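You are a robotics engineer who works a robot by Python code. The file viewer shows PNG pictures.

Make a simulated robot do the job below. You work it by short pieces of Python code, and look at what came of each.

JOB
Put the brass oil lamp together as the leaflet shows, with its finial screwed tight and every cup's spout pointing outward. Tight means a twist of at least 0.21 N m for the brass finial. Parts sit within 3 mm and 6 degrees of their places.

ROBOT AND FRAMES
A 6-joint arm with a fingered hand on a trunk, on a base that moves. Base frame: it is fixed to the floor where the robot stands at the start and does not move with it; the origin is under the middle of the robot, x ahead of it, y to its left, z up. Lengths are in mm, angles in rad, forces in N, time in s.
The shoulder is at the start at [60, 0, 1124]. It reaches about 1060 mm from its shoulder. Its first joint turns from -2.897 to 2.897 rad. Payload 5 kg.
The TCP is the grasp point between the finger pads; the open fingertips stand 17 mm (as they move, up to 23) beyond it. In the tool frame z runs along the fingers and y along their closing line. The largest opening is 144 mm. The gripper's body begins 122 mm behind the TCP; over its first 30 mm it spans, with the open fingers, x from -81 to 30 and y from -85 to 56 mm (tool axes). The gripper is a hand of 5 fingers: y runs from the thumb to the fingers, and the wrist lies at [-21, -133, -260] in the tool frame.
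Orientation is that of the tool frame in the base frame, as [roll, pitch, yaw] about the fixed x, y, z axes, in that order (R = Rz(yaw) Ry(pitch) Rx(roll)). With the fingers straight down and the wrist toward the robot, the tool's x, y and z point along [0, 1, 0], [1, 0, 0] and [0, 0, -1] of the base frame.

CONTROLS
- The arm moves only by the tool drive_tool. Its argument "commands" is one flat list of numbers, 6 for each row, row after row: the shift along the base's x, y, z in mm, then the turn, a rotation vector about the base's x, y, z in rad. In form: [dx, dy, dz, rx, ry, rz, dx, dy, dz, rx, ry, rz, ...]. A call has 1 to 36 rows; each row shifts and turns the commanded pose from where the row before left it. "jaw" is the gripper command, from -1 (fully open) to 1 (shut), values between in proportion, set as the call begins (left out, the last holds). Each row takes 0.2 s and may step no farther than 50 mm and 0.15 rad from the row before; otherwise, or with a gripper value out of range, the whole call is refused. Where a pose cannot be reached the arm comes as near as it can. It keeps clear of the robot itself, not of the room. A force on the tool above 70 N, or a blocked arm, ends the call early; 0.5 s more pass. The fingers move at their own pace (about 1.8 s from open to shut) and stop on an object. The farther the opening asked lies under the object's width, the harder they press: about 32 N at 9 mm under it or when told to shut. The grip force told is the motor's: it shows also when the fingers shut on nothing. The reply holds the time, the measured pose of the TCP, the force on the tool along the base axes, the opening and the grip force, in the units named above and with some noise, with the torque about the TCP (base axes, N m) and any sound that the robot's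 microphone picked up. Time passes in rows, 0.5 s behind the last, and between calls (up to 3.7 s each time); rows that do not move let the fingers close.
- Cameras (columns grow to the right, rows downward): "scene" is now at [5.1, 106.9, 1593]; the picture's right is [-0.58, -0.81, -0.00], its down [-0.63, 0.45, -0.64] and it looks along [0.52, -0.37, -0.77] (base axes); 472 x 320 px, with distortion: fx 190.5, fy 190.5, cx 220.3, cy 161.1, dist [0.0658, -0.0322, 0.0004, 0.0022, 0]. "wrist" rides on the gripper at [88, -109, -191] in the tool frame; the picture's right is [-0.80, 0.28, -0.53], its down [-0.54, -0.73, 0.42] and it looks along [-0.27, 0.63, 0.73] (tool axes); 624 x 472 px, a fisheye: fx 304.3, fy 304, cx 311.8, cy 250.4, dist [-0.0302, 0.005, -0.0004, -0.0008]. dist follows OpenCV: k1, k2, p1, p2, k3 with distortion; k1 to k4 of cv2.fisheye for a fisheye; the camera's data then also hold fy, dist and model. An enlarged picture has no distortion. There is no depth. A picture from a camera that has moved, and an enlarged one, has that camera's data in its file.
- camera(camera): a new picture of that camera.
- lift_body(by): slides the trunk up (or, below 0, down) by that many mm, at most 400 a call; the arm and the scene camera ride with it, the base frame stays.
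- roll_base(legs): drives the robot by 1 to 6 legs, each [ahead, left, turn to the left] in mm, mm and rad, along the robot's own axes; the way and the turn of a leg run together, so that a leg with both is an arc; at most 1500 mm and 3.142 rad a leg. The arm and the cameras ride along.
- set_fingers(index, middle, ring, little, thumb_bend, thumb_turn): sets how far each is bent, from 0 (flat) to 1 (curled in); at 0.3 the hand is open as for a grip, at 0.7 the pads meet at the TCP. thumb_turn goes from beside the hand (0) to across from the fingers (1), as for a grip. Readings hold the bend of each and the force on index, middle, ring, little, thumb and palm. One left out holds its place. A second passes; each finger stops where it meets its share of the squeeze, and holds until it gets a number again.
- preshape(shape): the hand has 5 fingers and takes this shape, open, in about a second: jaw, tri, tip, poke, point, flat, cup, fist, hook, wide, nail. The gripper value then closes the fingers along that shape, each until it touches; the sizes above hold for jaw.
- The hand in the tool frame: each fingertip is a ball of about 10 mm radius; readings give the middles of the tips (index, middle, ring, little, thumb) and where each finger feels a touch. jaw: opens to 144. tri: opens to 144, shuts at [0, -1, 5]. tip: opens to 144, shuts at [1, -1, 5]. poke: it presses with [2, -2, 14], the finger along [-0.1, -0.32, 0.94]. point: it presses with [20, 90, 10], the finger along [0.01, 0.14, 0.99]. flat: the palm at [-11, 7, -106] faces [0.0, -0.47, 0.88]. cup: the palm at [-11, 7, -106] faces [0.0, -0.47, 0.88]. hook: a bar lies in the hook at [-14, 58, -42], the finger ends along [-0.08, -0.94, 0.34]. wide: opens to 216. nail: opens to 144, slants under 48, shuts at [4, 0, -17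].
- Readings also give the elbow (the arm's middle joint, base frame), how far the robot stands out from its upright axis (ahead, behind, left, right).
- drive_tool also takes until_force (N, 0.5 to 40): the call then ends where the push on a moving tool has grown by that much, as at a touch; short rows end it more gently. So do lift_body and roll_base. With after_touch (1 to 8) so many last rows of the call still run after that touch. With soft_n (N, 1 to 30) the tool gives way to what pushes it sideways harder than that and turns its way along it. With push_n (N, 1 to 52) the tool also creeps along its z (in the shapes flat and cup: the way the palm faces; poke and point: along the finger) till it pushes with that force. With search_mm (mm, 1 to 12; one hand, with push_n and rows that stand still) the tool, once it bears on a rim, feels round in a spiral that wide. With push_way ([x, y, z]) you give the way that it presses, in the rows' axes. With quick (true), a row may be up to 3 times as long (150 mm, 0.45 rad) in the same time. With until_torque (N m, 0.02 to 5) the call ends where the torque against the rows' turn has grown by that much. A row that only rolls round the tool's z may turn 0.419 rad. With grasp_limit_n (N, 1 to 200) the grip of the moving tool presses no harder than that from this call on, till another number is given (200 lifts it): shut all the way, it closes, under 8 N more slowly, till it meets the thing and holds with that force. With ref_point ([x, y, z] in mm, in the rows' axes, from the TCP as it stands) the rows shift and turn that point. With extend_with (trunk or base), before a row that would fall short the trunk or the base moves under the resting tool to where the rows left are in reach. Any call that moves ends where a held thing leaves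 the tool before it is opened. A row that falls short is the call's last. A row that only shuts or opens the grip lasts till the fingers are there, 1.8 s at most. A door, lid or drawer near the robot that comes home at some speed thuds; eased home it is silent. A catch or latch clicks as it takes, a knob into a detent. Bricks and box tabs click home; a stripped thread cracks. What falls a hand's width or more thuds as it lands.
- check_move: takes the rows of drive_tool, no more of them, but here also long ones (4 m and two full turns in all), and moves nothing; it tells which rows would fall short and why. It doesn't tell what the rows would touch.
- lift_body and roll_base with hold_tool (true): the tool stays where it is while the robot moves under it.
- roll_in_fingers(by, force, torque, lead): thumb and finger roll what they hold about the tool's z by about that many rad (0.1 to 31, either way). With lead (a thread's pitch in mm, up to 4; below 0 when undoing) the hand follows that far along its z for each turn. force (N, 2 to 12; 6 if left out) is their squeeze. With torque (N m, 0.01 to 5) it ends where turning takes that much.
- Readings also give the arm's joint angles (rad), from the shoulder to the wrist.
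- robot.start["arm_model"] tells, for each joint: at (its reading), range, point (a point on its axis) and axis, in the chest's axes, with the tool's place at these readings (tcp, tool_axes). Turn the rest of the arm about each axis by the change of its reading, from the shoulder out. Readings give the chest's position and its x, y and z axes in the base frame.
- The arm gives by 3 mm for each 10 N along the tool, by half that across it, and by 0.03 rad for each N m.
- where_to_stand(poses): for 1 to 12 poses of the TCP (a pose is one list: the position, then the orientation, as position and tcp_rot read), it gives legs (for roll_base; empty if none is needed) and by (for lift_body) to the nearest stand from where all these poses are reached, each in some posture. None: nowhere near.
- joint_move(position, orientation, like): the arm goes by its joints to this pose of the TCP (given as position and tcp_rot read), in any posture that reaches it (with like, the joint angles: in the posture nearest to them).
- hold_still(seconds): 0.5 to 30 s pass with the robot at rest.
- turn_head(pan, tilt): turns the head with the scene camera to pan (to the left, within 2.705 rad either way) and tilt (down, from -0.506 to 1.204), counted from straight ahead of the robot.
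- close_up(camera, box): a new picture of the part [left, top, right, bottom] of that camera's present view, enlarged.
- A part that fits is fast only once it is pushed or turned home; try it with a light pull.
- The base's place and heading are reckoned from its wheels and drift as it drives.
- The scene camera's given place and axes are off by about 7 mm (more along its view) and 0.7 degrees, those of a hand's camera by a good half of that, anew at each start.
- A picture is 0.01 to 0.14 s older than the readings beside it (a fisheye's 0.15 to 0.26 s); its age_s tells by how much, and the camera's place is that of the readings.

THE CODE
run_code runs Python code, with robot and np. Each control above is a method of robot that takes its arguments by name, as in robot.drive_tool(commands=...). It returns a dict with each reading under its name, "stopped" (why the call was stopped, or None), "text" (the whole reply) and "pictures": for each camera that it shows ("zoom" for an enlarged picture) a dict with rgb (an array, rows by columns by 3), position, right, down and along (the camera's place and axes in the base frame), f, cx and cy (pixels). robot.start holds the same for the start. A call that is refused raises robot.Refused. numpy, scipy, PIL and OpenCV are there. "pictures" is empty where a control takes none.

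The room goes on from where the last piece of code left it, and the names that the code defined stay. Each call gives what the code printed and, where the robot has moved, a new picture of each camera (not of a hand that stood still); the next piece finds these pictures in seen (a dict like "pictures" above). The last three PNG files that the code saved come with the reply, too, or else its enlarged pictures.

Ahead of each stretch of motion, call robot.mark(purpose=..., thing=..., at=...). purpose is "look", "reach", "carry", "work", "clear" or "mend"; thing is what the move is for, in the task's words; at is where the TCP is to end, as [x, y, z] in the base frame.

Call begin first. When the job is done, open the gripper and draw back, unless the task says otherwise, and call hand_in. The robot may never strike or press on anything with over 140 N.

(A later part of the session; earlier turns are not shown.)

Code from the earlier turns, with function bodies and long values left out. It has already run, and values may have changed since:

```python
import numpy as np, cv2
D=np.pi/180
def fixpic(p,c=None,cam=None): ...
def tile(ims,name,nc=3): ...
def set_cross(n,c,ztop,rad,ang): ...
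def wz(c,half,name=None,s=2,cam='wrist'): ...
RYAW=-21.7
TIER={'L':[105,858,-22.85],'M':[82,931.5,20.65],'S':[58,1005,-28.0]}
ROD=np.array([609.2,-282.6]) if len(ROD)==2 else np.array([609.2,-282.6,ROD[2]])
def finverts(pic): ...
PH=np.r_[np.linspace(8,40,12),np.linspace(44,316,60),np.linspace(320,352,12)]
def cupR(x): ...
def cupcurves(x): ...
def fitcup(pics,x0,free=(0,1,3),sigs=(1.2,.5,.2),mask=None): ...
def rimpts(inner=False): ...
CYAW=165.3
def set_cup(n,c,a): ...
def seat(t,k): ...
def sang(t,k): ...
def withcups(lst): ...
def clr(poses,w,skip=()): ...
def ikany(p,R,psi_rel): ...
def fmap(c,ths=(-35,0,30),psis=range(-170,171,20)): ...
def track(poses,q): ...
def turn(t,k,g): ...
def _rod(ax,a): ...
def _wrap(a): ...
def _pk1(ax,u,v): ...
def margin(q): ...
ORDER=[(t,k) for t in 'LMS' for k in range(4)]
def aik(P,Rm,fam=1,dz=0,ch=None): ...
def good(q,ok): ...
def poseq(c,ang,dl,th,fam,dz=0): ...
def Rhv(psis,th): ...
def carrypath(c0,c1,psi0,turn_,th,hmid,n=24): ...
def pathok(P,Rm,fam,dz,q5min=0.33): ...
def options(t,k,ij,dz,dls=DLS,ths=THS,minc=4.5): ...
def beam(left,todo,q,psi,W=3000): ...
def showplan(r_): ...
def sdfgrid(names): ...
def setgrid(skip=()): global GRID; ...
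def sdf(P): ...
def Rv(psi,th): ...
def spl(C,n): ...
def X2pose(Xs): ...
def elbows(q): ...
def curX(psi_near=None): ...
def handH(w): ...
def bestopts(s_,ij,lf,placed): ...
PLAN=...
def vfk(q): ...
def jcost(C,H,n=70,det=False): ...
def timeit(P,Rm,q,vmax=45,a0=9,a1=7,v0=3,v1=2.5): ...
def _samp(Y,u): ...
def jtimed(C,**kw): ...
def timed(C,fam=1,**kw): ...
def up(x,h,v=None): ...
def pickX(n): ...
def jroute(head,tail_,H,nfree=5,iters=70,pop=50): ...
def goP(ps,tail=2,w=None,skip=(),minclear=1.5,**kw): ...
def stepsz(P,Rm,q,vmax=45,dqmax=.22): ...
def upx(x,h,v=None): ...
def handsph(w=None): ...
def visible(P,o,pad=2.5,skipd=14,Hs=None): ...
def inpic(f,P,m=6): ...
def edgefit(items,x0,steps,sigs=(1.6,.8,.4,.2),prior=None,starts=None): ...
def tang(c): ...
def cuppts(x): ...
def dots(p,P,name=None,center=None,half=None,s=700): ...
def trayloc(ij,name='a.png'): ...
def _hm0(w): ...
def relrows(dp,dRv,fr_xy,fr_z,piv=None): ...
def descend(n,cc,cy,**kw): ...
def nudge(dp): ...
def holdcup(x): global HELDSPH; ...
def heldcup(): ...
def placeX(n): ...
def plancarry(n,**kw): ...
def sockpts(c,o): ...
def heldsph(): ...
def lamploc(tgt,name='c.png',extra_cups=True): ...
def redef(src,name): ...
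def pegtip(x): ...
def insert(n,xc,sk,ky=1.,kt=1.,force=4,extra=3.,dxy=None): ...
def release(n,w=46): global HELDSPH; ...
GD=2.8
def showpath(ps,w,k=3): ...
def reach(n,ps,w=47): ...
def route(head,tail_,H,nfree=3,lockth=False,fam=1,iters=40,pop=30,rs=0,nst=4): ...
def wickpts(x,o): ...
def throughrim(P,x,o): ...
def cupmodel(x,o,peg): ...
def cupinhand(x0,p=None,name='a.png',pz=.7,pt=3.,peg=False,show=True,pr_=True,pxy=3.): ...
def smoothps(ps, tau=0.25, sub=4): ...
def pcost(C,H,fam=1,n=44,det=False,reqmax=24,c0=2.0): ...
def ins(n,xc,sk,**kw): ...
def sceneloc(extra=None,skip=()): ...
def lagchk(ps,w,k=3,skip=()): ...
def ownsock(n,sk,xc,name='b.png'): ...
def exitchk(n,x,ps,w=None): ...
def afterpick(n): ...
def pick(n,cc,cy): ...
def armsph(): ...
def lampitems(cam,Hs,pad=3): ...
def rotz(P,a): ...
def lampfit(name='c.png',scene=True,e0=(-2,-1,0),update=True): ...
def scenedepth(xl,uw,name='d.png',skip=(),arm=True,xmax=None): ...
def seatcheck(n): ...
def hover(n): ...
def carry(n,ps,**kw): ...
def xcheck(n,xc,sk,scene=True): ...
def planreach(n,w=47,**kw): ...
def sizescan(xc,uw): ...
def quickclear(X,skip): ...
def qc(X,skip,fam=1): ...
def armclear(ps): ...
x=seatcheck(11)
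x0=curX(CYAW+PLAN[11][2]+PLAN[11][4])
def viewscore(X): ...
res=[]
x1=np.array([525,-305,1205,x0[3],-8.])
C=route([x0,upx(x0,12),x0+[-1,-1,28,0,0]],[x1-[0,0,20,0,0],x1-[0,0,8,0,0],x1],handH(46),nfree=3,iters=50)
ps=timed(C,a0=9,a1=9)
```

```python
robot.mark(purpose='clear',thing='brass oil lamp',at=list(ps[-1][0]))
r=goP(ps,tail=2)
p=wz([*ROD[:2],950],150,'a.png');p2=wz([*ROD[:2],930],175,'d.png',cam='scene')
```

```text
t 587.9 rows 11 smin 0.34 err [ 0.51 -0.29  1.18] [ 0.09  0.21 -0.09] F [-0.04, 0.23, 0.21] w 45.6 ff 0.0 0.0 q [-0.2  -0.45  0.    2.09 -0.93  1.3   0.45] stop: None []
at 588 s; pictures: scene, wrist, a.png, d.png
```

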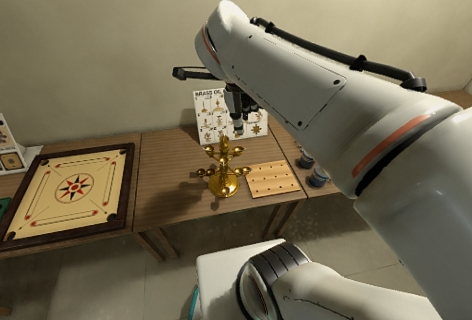

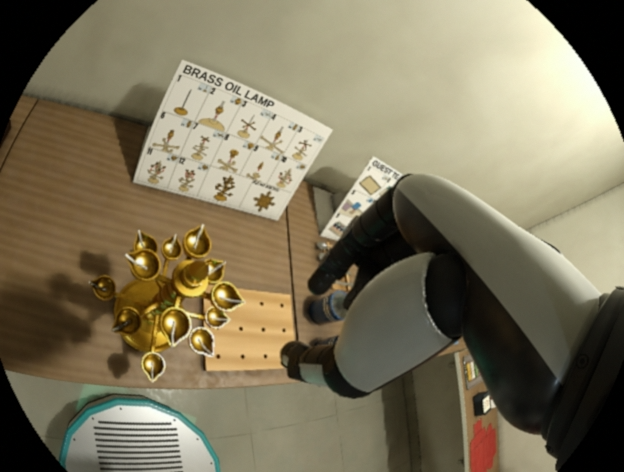

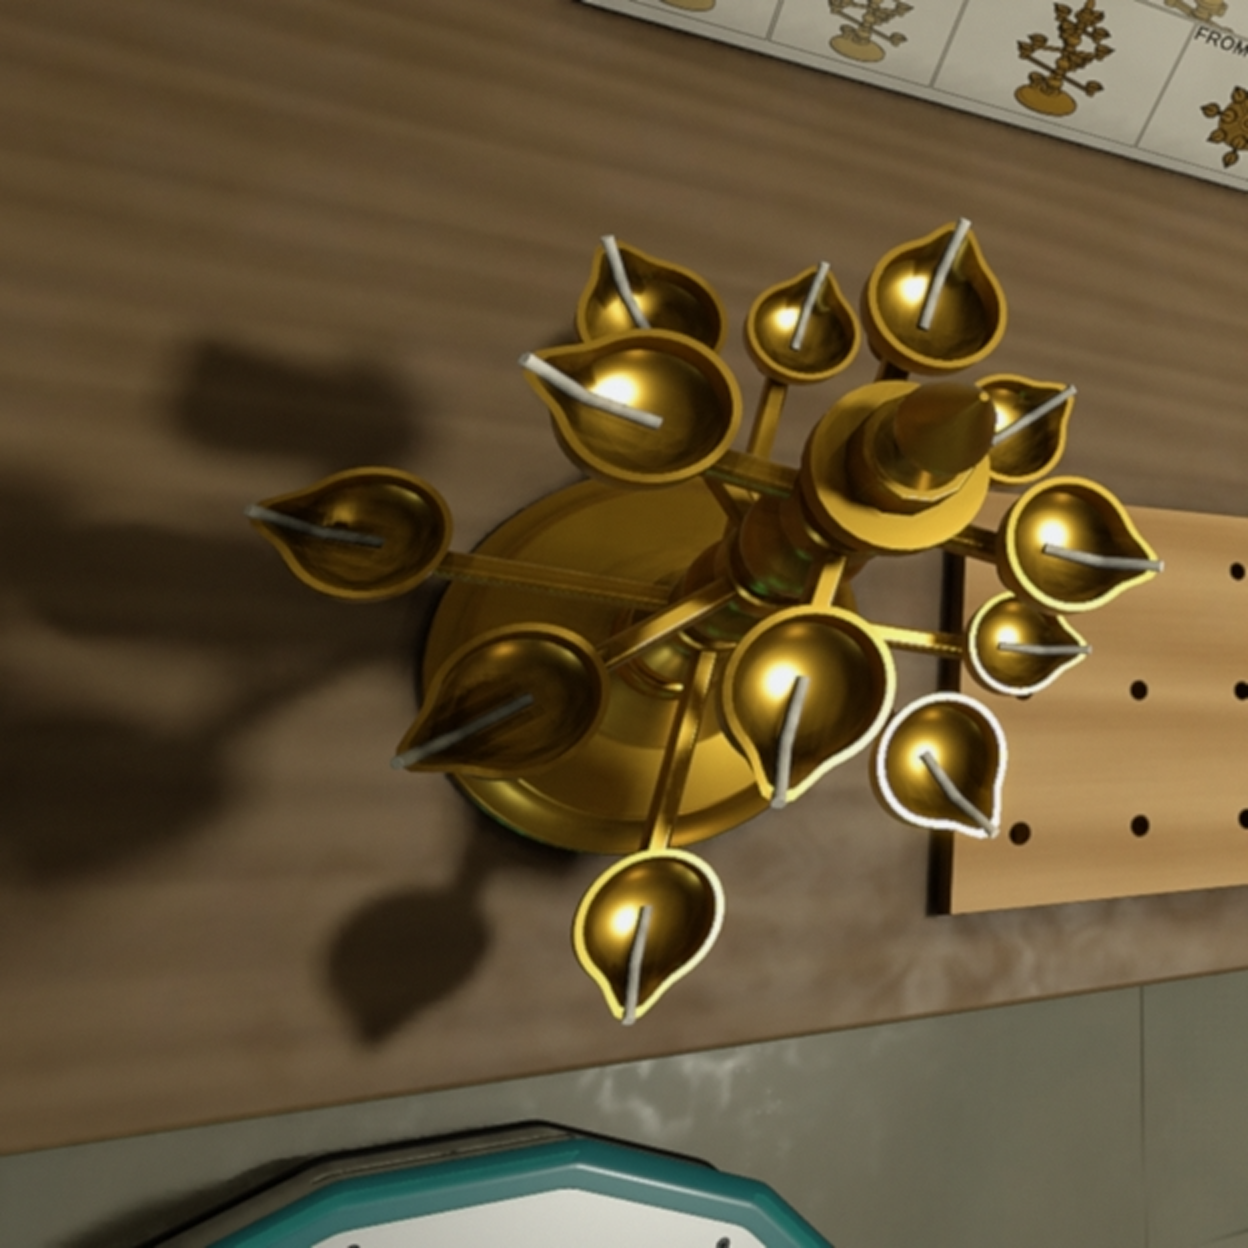

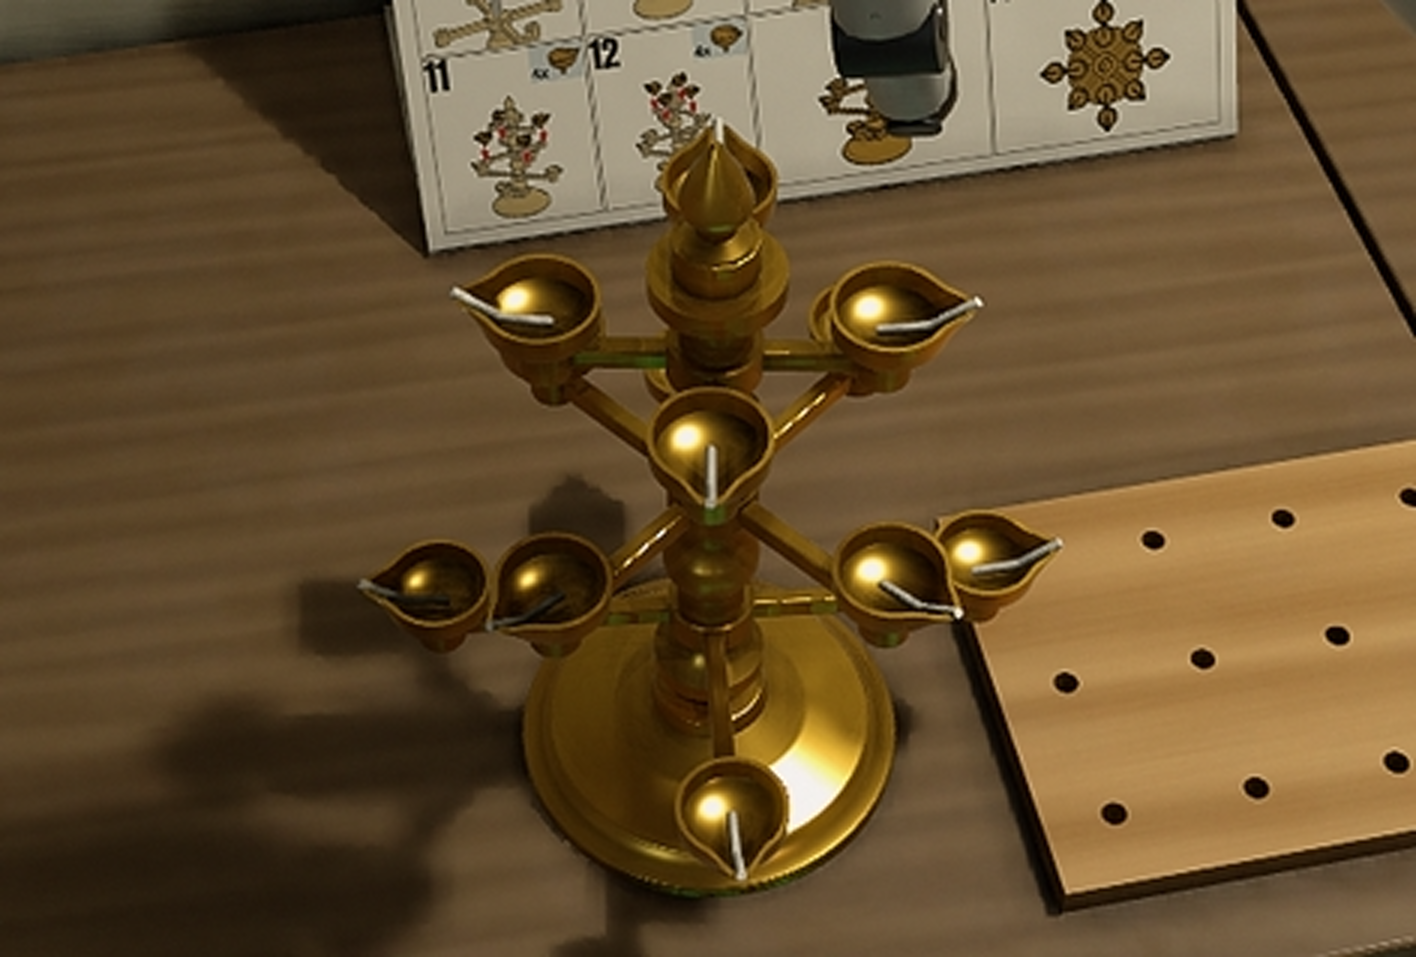

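```python
e=lampfit('c.png',update=False);es,psn,_,_=sceneloc();Hs=handsph();ow=fixpic(seen['wrist'])['position'];os_=fixpic(psn)['position'];FIN={}
for s_ in ORDER:
    c=seat(*s_);x0=np.r_[c,sang(*s_),0,0];pw=wz(c+e,45);items=[];ns=[]
    for p,o,off in ((pw,ow,e),(psn,os_,es)):
        P,_=cupmodel(x0+np.r_[off,0,0,0],o,False);nm='p_%s%d'%s_
        m=visible(P,o,pad=2,Hs=Hs,skipd=34)&inpic(fixpic(p),P);m[2*len(PH):2*len(PH)+48]&=throughrim(P[2*len(PH):2*len(PH)+48],x0+np.r_[off,0,0,0],o);ns.append(int(m.sum()))
        if m.sum()>40: items.append((p,(lambda m,o,off:lambda y:(lambda a:(a[0][m],a[1][m]))(cupmodel(x0+np.r_[off+y[:3],y[3],0,0],o,False)))(m,o,off)))
    y,s=edgefit(items,np.zeros(4),[.4,.4,.4,1.5],sigs=(.6,.4,.28),prior=lambda y:.15*(y[:3]**2).sum());cc_=c+y[:3];az=np.degrees(np.arctan2(*(cc_[:2]-ROD[:2])[::-1]));FIN[s_]=(cc_,x0[3]+y[3],az)
    print(s_,ns,'off',y[:3].round(1),'radius %.1f'%np.linalg.norm(cc_[:2]-ROD[:2]),'azimuth %.1f'%az,'spout - radial %.1f'%((x0[3]+y[3]-az+180)%360-180))
for t in 'LMS':
    v=sum((FIN[(t,k)][0][0]+1j*FIN[(t,k)][0][1])*np.exp(-1j*np.pi/2*k) for k in range(4));print(t,'heading %.2f'%np.degrees(np.angle(v)),'centre',np.mean([FIN[(t,k)][0] for k in range(4)],0))
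```

```text
wrist ['L0', 'L1', 'L2', 'L3', 'M0', 'M1', 'M2', 'M3', 'S0', 'S1', 'S2', 'S3'] scene ['L1', 'L2', 'L3', 'M1', 'M2', 'S0', 'S1', 'S2', 'S3'] e [-0.01 -2.63  1.35] headings [-0.25 -0.61 -1.3 ] scene off [ 0.27 -0.71]
scene offset [-0.04 -0.09  0.  ] L1(0.3,-0.3|1.76) L2(-0.5,0.1|1.40) L3(0.3,-0.1|1.77) M1(-0.4,-1.1|1.68) M2(-0.0,0.1|1.91) S0(1.5,-0.9|1.68) S1(-0.4,-1.9|1.81) S2(0.0,0.1|1.41) S3(0.6,0.1|1.93)
('L', 0) [183, 22] off [ 0.1 -0.8 -1.1] radius 105.4 azimuth -22.5 spout - radial -1.0
('L', 1) [214, 209] off [-0.5 -0.4  0.9] radius 104.4 azimuth 68.1 spout - radial -0.5
('L', 2) [214, 134] off [ 0.1  0.6 -0.5] radius 105.1 azimuth 157.6 spout - radial 1.8
('L', 3) [176, 185] off [-0.4  0.6  0.7] radius 104.6 azimuth -112.4 spout - radial 2.5
('M', 0) [163, 1] off [ 1.1 -1.4 -1. ] radius 82.5 azimuth 20.6 spout - radial 6.2
('M', 1) [213, 202] off [0.5 0.1 0.9] radius 81.9 azimuth 111.5 spout - radial -2.5
('M', 2) [214, 202] off [-0.5  0.9  1.1] radius 82.1 azimuth -158.9 spout - radial 0.3
('M', 3) [164, 41] off [-1.5 -0.7  0.2] radius 82.1 azimuth -69.3 spout - radial 2.9
('S', 0) [215, 137] off [ 0.8  0.2 -2. ] radius 58.7 azimuth -26.1 spout - radial 0.7
('S', 1) [214, 204] off [-1.9  1.6  2.8] radius 58.6 azimuth 65.7 spout - radial -2.5
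('S', 2) [214, 210] off [0.9 1.3 1.1] radius 57.8 azimuth 151.8 spout - radial 2.3
('S', 3) [215, 204] off [-1.5  1.2  1.6] radius 57.7 azimuth -118.5 spout - radial 2.8
L heading -22.31 centre [ 609.03 -282.62  875.5 ]
M heading 20.98 centre [ 609.13 -282.89  949.28]
S heading -26.76 centre [ 608.78 -281.52 1023.37]
at 588 s; pictures: c.png
```

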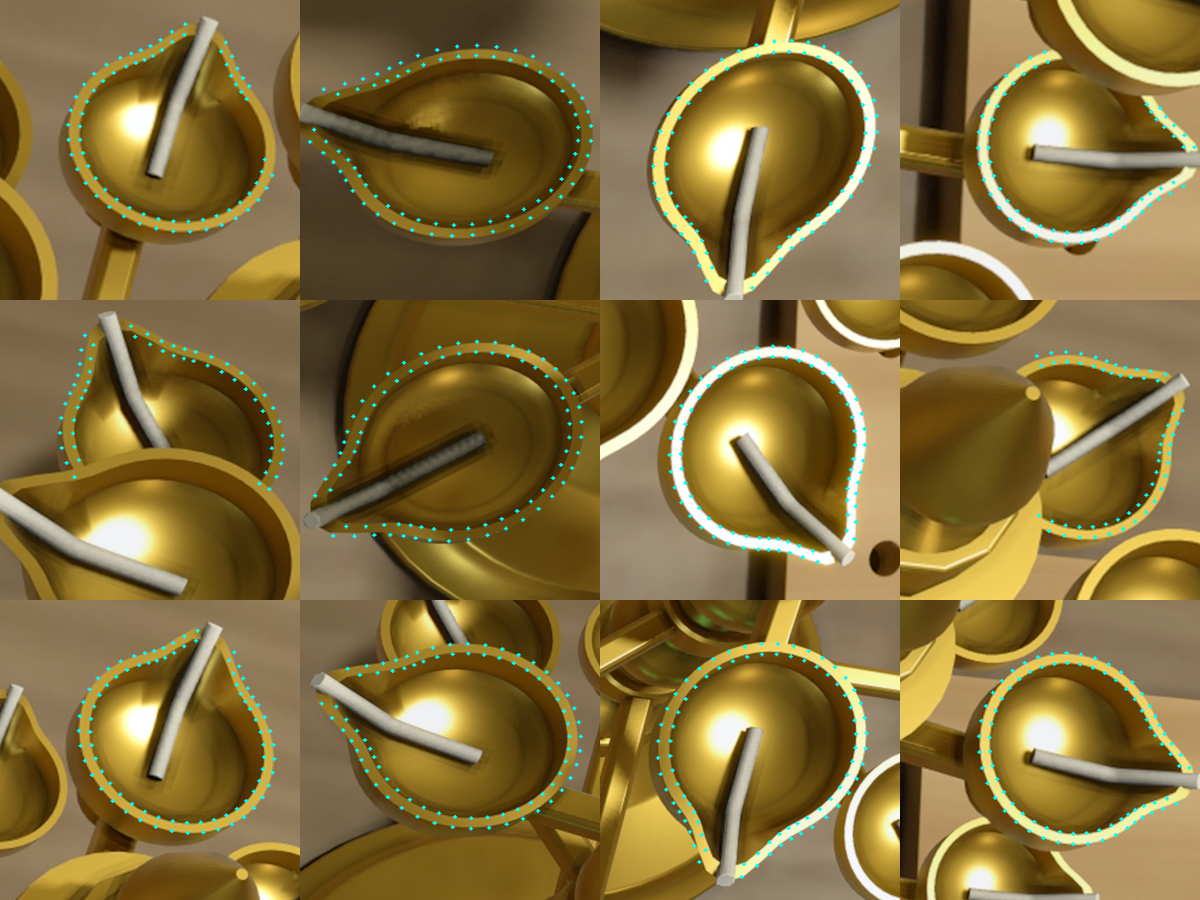

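```python
def occl(P,o,me,off,pad=1.5):
    m=np.ones(len(P),bool);u=P-o;L_=np.linalg.norm(u,axis=1);u/=L_[:,None];Sp=[]
    for s_ in ORDER:
        if s_==me: continue
        c=seat(*s_)+off;a=sang(*s_)*D;t=np.linspace(0,6.28,18,endpoint=False)
        Sp+=[[*(c+[15*np.cos(b),15*np.sin(b),-5]),6.5] for b in t]+[[*(c+[0,0,-9]),12],[*(c+[23*np.cos(a),23*np.sin(a),-2]),5],[*(c+[29*np.cos(a),29*np.sin(a),0]),3],[*(c+[0,0,-25]),11]]
    Sp+=[[*(np.r_[ROD[:2],z]+off),r_] for z,r_ in ((1090,5),(1082,10),(1072,13),(1060,12),(1048,16),(1035,17),(1020,17),(1000,18),(980,20),(960,20),(940,20),(920,20),(900,22),(880,22),(860,22))]+[[*(np.r_[ROD[:2],1036]+off+[18*np.cos(b),18*np.sin(b),0]),7] for b in np.linspace(0,6.28,20)]
    Sp=np.array(Sp);t=(Sp[:,:3]-o)@u.T;perp=np.sqrt(np.maximum(((Sp[:,:3]-o)**2).sum(1)[:,None]-t**2,0));return ~((perp<Sp[:,3:]+pad)&(t<L_)).any(0)
tl=[];FW={};FS={}
for s_ in ORDER:
    c=seat(*s_);x0=np.r_[c,sang(*s_),0,0];row=[]
    for cam,o,off,F_ in (('wrist',ow,e,FW),('scene',os_,es,FS)):
        p=wz(c+off,45 if cam=='wrist' else 70,cam=cam);xx=x0+np.r_[off,0,0,0];P,_=cupmodel(xx,o,False);m=occl(P,o,s_,off)&inpic(fixpic(p),P);m[2*len(PH):2*len(PH)+48]&=throughrim(P[2*len(PH):2*len(PH)+48],xx,o)
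        if m.sum()<70: row.append('%s hidden'%cam);continue
        fn=lambda y:(lambda a:(a[0][m],a[1][m]))(cupmodel(xx+[y[0],y[1],0,y[2],0,0],o,False))
        y,s=edgefit([(p,fn)],np.zeros(3),[.4,.4,1.5],sigs=(.8,.45,.28) if cam=='wrist' else (.9,.6,.45));cc_=c+[y[0],y[1],0];az=np.degrees(np.arctan2(*(cc_[:2]-ROD[:2])[::-1]));F_[s_]=cc_
        row.append('%s n %d off %s yaw-model %.1f'%(cam,m.sum(),y[:2].round(1),y[2]))
        if cam=='wrist': tl.append(dots(p,fn(y)[0][::2],center=c+off,half=36,s=300))
    print(s_,' | '.join(row))
tile(tl,'c.png',4)
for t in 'LMS':
    for nm,F_ in (('wrist',FW),('scene',FS)):
        for a,b in ((0,2),(1,3)):
            if (t,a) in F_ and (t,b) in F_: v=F_[(t,a)]-F_[(t,b)];print(t,nm,a,b,'heading %.2f'%(np.degrees(np.arctan2(v[1],v[0]))-90*a),'span %.1f'%np.linalg.norm(v))
p=wz([*ROD[:2],1015],85,'d.png',cam='scene')
```

```text
('L', 0) wrist n 205 off [-0.3 -0.4] yaw-model -1.4 | scene hidden
('L', 1) wrist n 214 off [-0.3 -0.5] yaw-model -0.3 | scene n 208 off [ 0.1 -0.7] yaw-model -0.7
('L', 2) wrist n 214 off [0.2 0.7] yaw-model 1.5 | scene n 212 off [-0.2  0.4] yaw-model 1.6
('L', 3) wrist n 181 off [-0.4  0.3] yaw-model 2.1 | scene n 180 off [-0.2 -0.3] yaw-model 2.7
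('M', 0) wrist n 153 off [ 0.7 -1.2] yaw-model 4.9 | scene hidden
('M', 1) wrist n 213 off [ 0.7 -0. ] yaw-model -2.7 | scene n 202 off [ 1.  -0.4] yaw-model 3.7
('M', 2) wrist n 206 off [-0.4  0.6] yaw-model -0.5 | scene n 202 off [-0.3 -0.2] yaw-model -0.6
('M', 3) wrist n 135 off [-1.4 -0.8] yaw-model 1.7 | scene hidden
('S', 0) wrist n 215 off [-1.7  1. ] yaw-model 4.4 | scene n 121 off [ 0.5 -1.9] yaw-model 0.3
('S', 1) wrist n 214 off [-0.9  1.2] yaw-model -0.1 | scene n 204 off [2.1 1.5] yaw-model -0.5
('S', 2) wrist n 214 off [1.  1.1] yaw-model 0.6 | scene n 210 off [1.8 0.2] yaw-model 0.6
('S', 3) wrist n 215 off [-1.3  0.5] yaw-model 0.8 | scene n 204 off [-0.5 -0.5] yaw-model 1.1
L wrist 0 2 heading -22.42 span 210.0
L wrist 1 3 heading -22.19 span 209.3
L scene 1 3 heading -22.20 span 209.8
M wrist 0 2 heading 21.13 span 164.3
M wrist 1 3 heading 21.07 span 163.9
S wrist 0 2 heading -27.31 span 113.6
S wrist 1 3 heading -26.67 span 116.7
S scene 0 2 heading -27.89 span 115.8
S scene 1 3 heading -27.29 span 119.0
at 588 s; pictures: c.png, d.png
```

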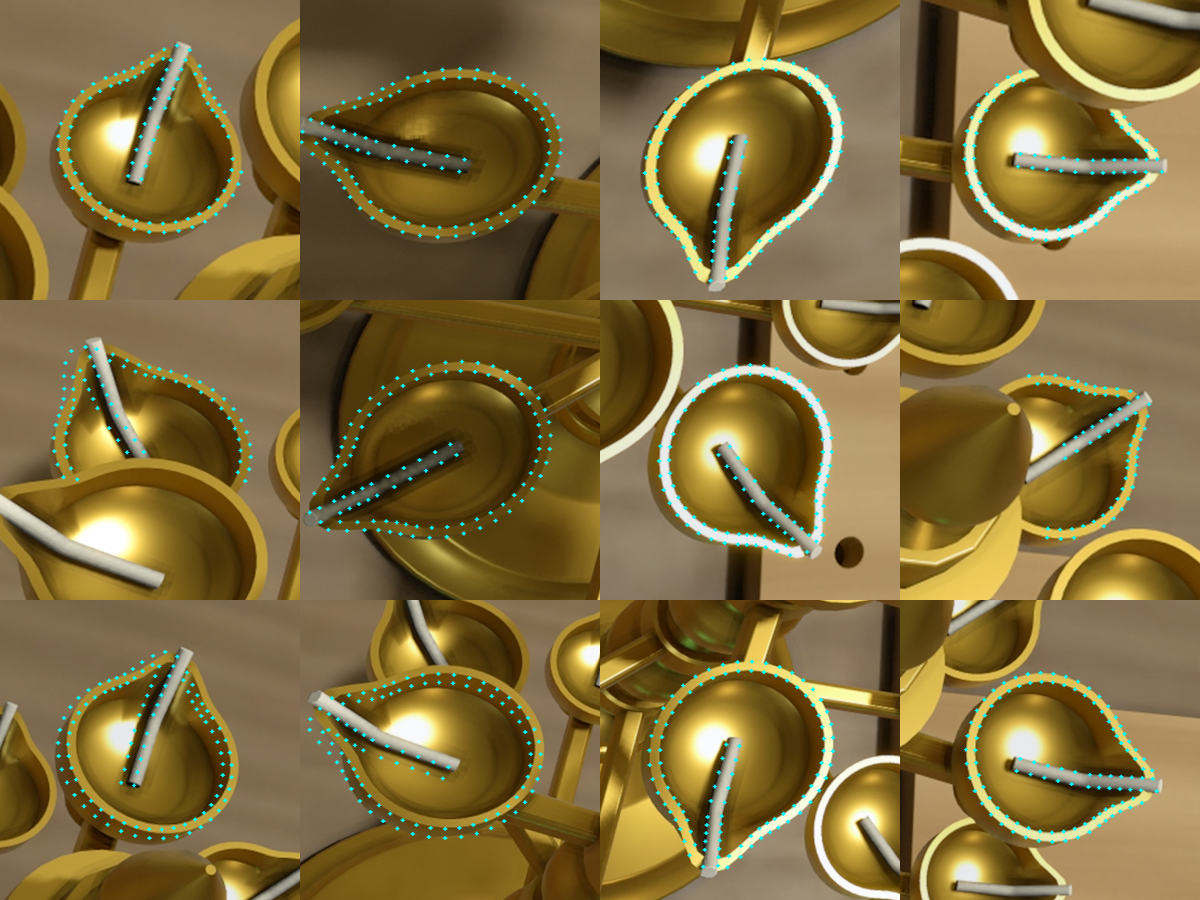

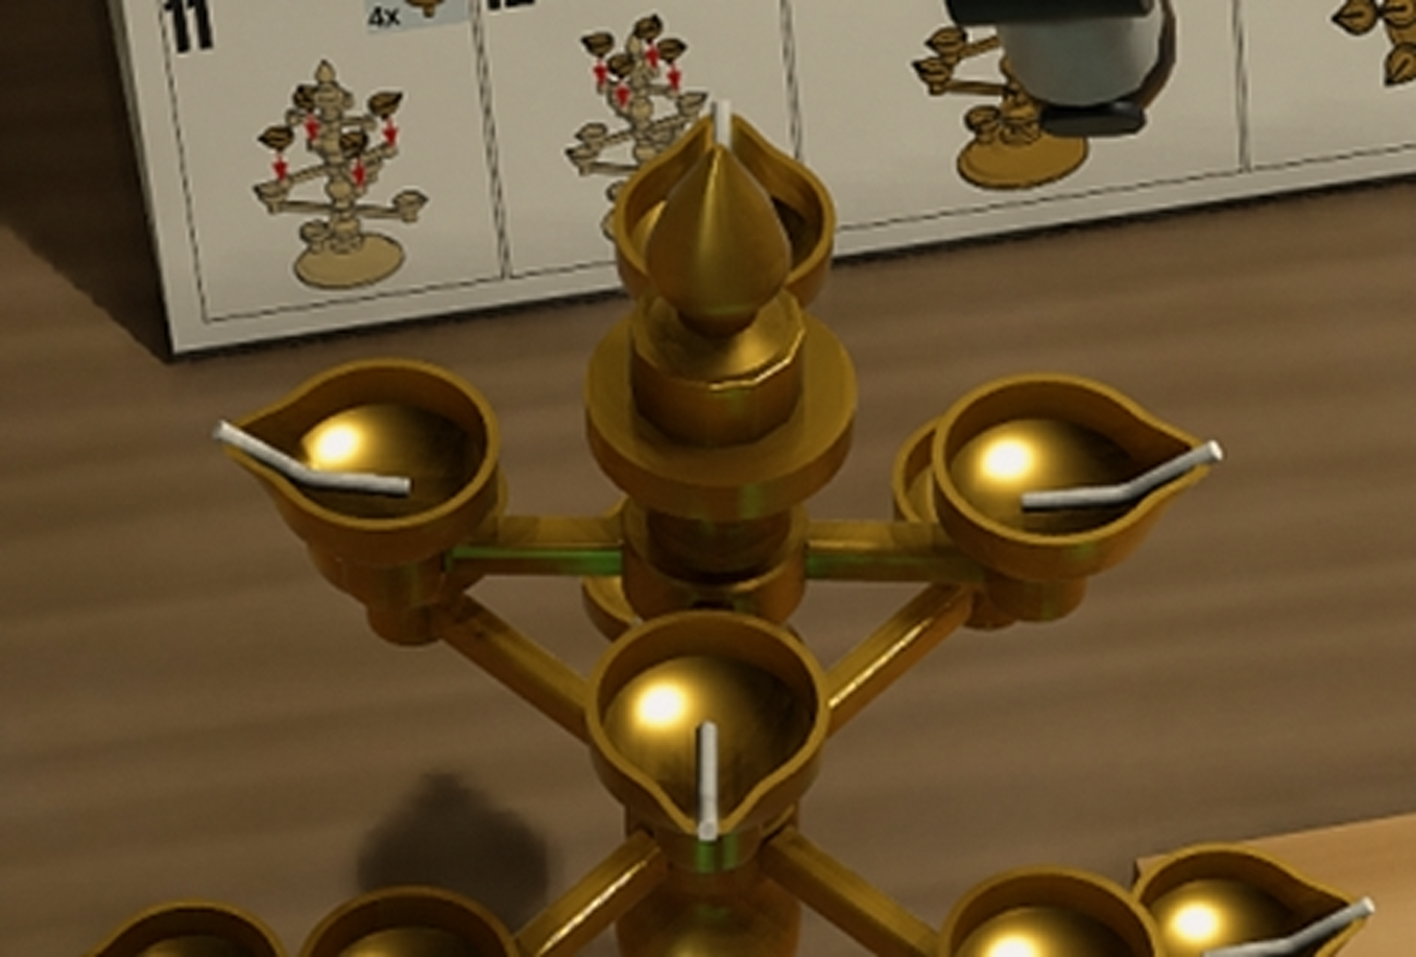

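```python
tl=[];FW={};FS={};YW={};g=np.arange(-3,3.1,.75)
for s_ in ORDER:
    c=seat(*s_);x0=np.r_[c,sang(*s_),0,0];row=[]
    for cam,o,off,F_ in (('wrist',ow,e,FW),('scene',os_,es,FS)):
        p=wz(c+off,45 if cam=='wrist' else 70,cam=cam);xx=x0+np.r_[off,0,0,0];P,_=cupmodel(xx,o,False);m=occl(P,o,s_,off)&inpic(fixpic(p),P);m[2*len(PH):2*len(PH)+48]&=throughrim(P[2*len(PH):2*len(PH)+48],xx,o)
        if m.sum()<70: row.append('%s hidden'%cam);continue
        fn=lambda y:(lambda a:(a[0][m],a[1][m]))(cupmodel(xx+[y[0],y[1],0,y[2],0,0],o,False))
        y,s=edgefit([(p,fn)],np.zeros(3),[.3,.3,1.],sigs=(.35,.25) if cam=='wrist' else (.5,.4),starts=[(a,b,c_) for a in g for b in g for c_ in(-4,-2,0,2,4)]);cc_=c+[y[0],y[1],0];F_[s_]=cc_
        row.append('%s off %s yaw %.1f (%.2f)'%(cam,y[:2].round(1),(sang(*s_)+y[2]+180)%360-180,s/m.sum()));YW[s_,cam]=sang(*s_)+y[2]
        if cam=='wrist': tl.append(dots(p,fn(y)[0][::2],center=c+off,half=36,s=300))
    print(s_,' | '.join(row))
tile(tl,'c.png',4);HD={}
for t in 'LMS':
    for nm,F_ in (('wrist',FW),('scene',FS)):
        for a,b in ((0,2),(1,3)):
            if (t,a) in F_ and (t,b) in F_: v=F_[(t,a)]-F_[(t,b)];h=np.degrees(np.arctan2(v[1],v[0]))-90*a;HD.setdefault(t,[]).append(h);print(t,nm,a,b,'heading %.2f'%h,'span %.1f'%np.linalg.norm(v))
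print({s_:round((YW[s_,'wrist']-np.mean(HD[s_[0]])-90*s_[1]+180)%360-180,1) for s_ in ORDER})
```

```text
('L', 0) wrist off [-0.3 -0.4] yaw -23.5 (1.80) | scene hidden
('L', 1) wrist off [-0.3 -0.5] yaw 67.6 (1.63) | scene off [ 0.1 -0.7] yaw 67.1 (1.76)
('L', 2) wrist off [0.2 0.7] yaw 159.4 (2.29) | scene off [-0.2  0.4] yaw 159.5 (1.95)
('L', 3) wrist off [-0.4  0.3] yaw -110.0 (2.17) | scene off [-0.2 -0.3] yaw -109.4 (1.92)
('M', 0) wrist off [ 0.6 -1.2] yaw 18.7 (1.74) | scene hidden
('M', 1) wrist off [ 0.7 -0. ] yaw 109.1 (1.52) | scene off [ 1.  -0.5] yaw 108.8 (1.69)
('M', 2) wrist off [-0.4  0.6] yaw -158.6 (2.27) | scene off [-0.3 -0.2] yaw -158.7 (1.89)
('M', 3) wrist off [-1.4 -0.8] yaw -66.5 (1.99) | scene hidden
('S', 0) wrist off [-0.7 -1.1] yaw -26.3 (1.90) | scene off [ 0.5 -1.9] yaw -26.3 (1.73)
('S', 1) wrist off [ 1.4 -0.1] yaw 61.4 (1.87) | scene off [ 2.5 -0.8] yaw 61.0 (1.79)
('S', 2) wrist off [1.  1.1] yaw 154.0 (2.23) | scene off [1.8 0.2] yaw 154.0 (1.88)
('S', 3) wrist off [-1.3  0.5] yaw -115.9 (2.24) | scene off [-0.5 -0.5] yaw -115.5 (1.90)
L wrist 0 2 heading -22.42 span 210.0
L wrist 1 3 heading -22.19 span 209.3
L scene 1 3 heading -22.21 span 209.8
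M wrist 0 2 heading 21.12 span 164.3
M wrist 1 3 heading 21.07 span 163.9
S wrist 0 2 heading -28.00 span 115.5
S wrist 1 3 heading -27.97 span 116.7
S scene 0 2 heading -27.90 span 115.8
S scene 1 3 heading -28.00 span 117.1
{('L', 0): np.float64(-1.2), ('L', 1): np.float64(-0.1), ('L', 2): np.float64(1.7), ('L', 3): np.float64(2.2), ('M', 0): np.float64(-2.4), ('M', 1): np.float64(-2.0), ('M', 2): np.float64(0.3), ('M', 3): np.float64(2.4), ('S', 0): np.float64(1.7), ('S', 1): np.float64(-0.6), ('S', 2): np.float64(1.9), ('S', 3): np.float64(2.1)}
at 588 s; pictures: c.png
```

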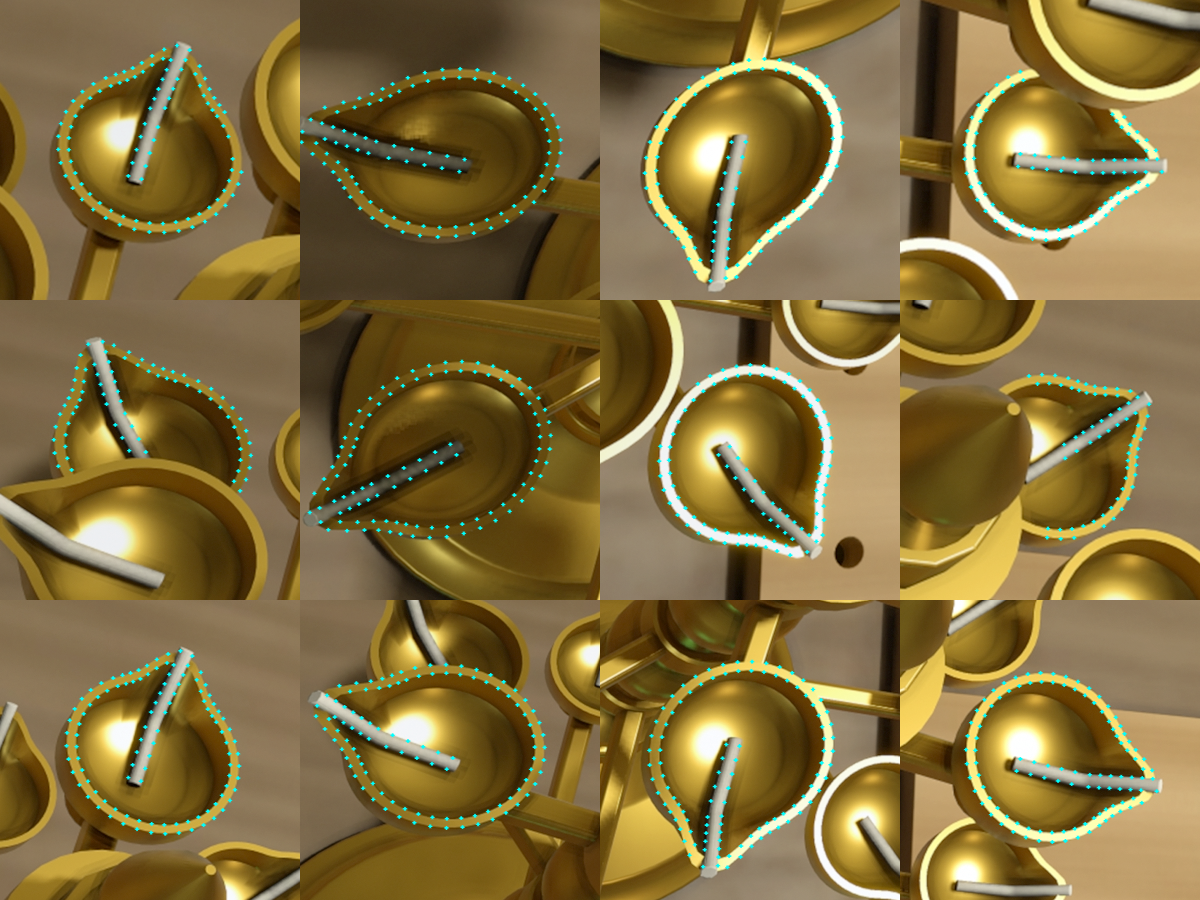

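```python
import linecache
ks=sorted([k for k in linecache.cache if k.startswith('code')],key=lambda k:int(k[4:]));print(len(ks),ks[:3],ks[-3:])
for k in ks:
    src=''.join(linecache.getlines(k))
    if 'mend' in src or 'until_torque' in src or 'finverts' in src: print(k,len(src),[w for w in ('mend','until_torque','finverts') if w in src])
```

```text
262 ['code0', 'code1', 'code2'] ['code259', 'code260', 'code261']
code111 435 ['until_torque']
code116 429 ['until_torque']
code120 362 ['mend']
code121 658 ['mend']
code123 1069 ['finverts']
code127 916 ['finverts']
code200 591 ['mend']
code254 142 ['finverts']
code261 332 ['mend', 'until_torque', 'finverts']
at 588 s; pictures: none, as the robot has not moved
```

```python
nms=['W4R','W5R','W5Q','W5L','W5M','W4L','W6','W2L','W2M']
ims=[]
for n in nms:
    im=cv2.resize(globals()[n]['rgb'],(520,520),interpolation=cv2.INTER_AREA).copy();cv2.putText(im,n,(5,22),0,.8,(0,255,255),2);ims.append(im)
tile(ims,'a.png',3)
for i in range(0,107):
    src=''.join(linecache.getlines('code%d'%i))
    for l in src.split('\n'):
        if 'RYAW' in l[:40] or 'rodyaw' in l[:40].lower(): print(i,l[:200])
```

```text
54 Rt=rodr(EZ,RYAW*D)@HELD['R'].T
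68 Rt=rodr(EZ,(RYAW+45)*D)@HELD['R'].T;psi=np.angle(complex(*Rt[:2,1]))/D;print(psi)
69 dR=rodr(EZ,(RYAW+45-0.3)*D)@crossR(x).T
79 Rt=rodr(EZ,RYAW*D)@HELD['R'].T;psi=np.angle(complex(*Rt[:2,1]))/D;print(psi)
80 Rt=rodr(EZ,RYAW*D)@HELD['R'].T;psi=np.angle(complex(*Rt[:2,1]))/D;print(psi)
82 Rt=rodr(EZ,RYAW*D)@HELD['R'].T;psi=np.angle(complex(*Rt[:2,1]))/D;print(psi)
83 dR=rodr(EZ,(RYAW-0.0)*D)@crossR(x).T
at 588 s; pictures: a.png
```

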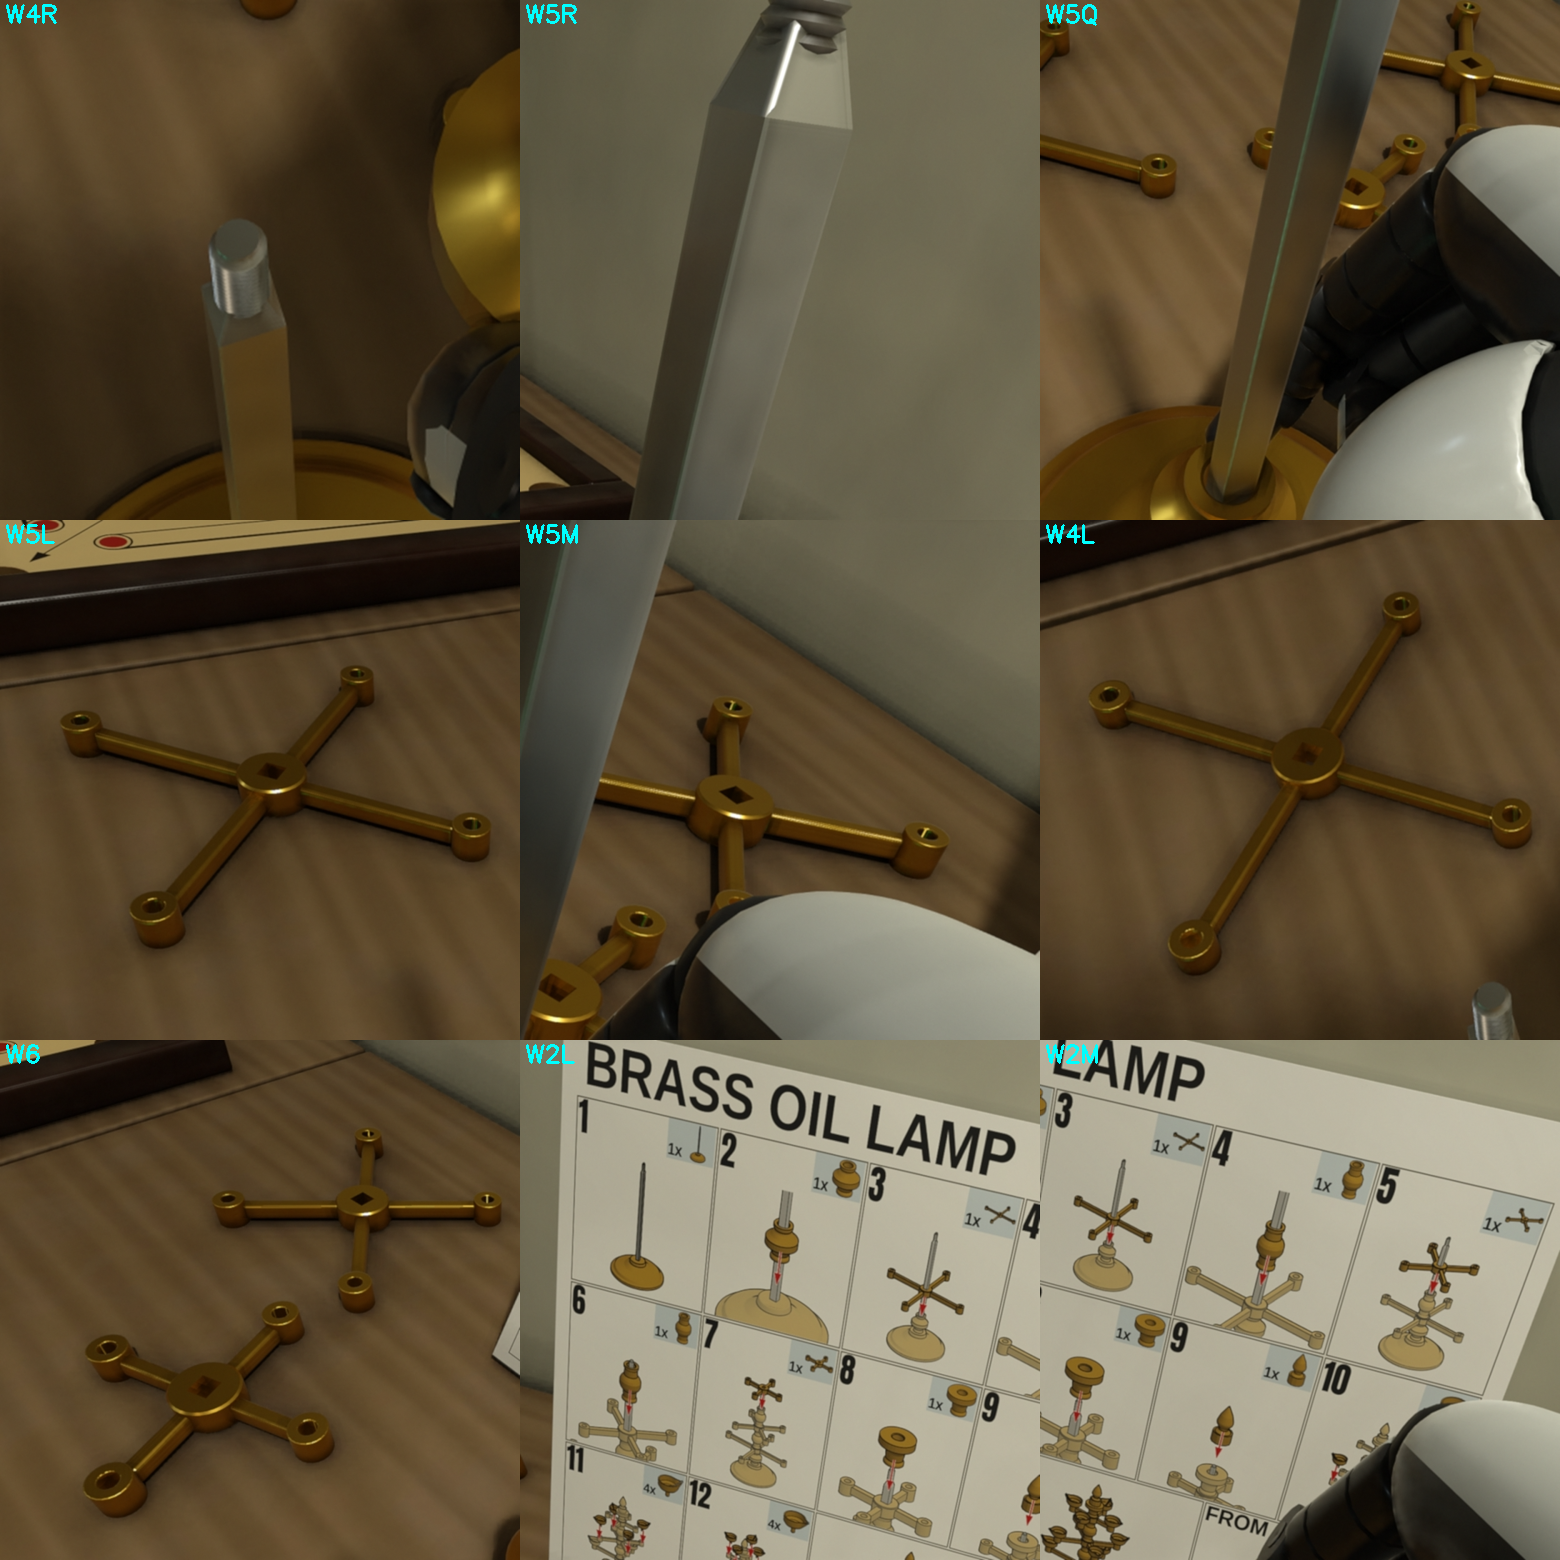

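```python
print('RYAW',RYAW)
TIER['L'][2]=-22.3;TIER['M'][2]=21.1;TIER['S'][2]=-28.0
for t in 'LMS': set_cross('s_'+t,ROD,TIER[t][1],TIER[t][0],TIER[t][2])
for s_ in ORDER: set_cup('p_%s%d'%s_,seat(*s_),sang(*s_))
for dl in (75,80,85,90):
    for th in (-28,-22,-16):
        print(dl,th,qc(np.r_[seat('S',3)-[0,0,GD],sang('S',3)+2+dl,th],('p_S3',)))
for nm in ('Af0','Af1','Af2'): print(nm,finverts(globals()[nm]))
print('now',finverts(wz(np.array([609,-283,1052])+e,25,'a.png')))
```

```text
RYAW -21.7
75 -28 ((13.8, 'p_S2', 'thumb'), 23.0, 0.37, array([ 2.19, -1.31,  1.13,  0.9 ]))
75 -22 ((16.1, 'p_S2', 'thumb'), 23.0, 0.33, array([ 2.23, -1.24,  1.01,  0.93]))
75 -16 ((18.2, 's_S', 'ttip'), 23.0, 0.29, array([ 2.27, -1.15,  0.89,  0.95]))
80 -28 ((14.9, 's_fin', 'curled'), 23.0, 0.33, array([ 2.24, -1.32,  1.05,  0.88]))
80 -22 ((18.2, 'p_S2', 'thumb'), 23.0, 0.3, array([ 2.27, -1.23,  0.93,  0.9 ]))
80 -16 ((18.2, 's_S', 'ttip'), 23.0, 0.26, array([ 2.3 , -1.13,  0.8 ,  0.89]))
85 -28 ((15.4, 's_fin', 'curled'), 23.0, 0.29, array([ 2.28, -1.32,  0.96,  0.86]))
85 -22 ((18.2, 's_S', 'ttip'), 23.0, 0.26, array([ 2.3 , -1.22,  0.84,  0.86]))
85 -16 ((18.2, 's_S', 'ttip'), 23.0, 0.24, array([ 2.33, -1.09,  0.72,  0.82]))
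90 -28 ((16.2, 's_fin', 'curled'), 23.0, 0.25, array([ 2.32, -1.32,  0.88,  0.83]))
90 -22 ((18.2, 's_S', 'ttip'), 23.0, 0.23, array([ 2.34, -1.2 ,  0.75,  0.8 ]))
90 -16 ((18.2, 's_S', 'ttip'), 23.0, 0.21, array([ 2.35, -1.04,  0.63,  0.74]))
Af0 [(np.float64(17.19), [0.28, 0.11, 0.08, 15.13]), (np.float64(17.19), [0.28, 0.11, -0.1, 15.12]), (np.float64(17.83), [0.02, 0.29, -0.09, 15.0]), (np.float64(17.37), [0.55, -0.0, 29.23, 14.95])]
Af1 [(np.float64(17.26), [0.2, 0.27, -0.24, 14.98]), (np.float64(17.26), [0.2, 0.27, -0.25, 14.98]), (np.float64(16.93), [0.12, 0.34, -0.26, 14.94]), (np.float64(17.26), [0.2, 0.28, 29.84, 14.98])]
Af2 [(np.float64(16.68), [-1.33, 0.23, 0.26, 15.12]), (np.float64(16.67), [-1.34, 0.22, -0.04, 15.12]), (np.float64(17.58), [-1.59, 0.4, -0.19, 15.02]), (np.float64(16.68), [-1.32, 0.26, 30.06, 15.14])]
now [(np.float64(23.43), [-0.04, -2.08, 0.39, 14.99]), (np.float64(20.82), [0.21, -1.02, 1.48, 14.98]), (np.float64(23.37), [-0.02, -2.09, 29.51, 15.0]), (np.float64(21.66), [0.23, -1.79, 28.78, 15.22])]
at 588 s; pictures: a.png
```

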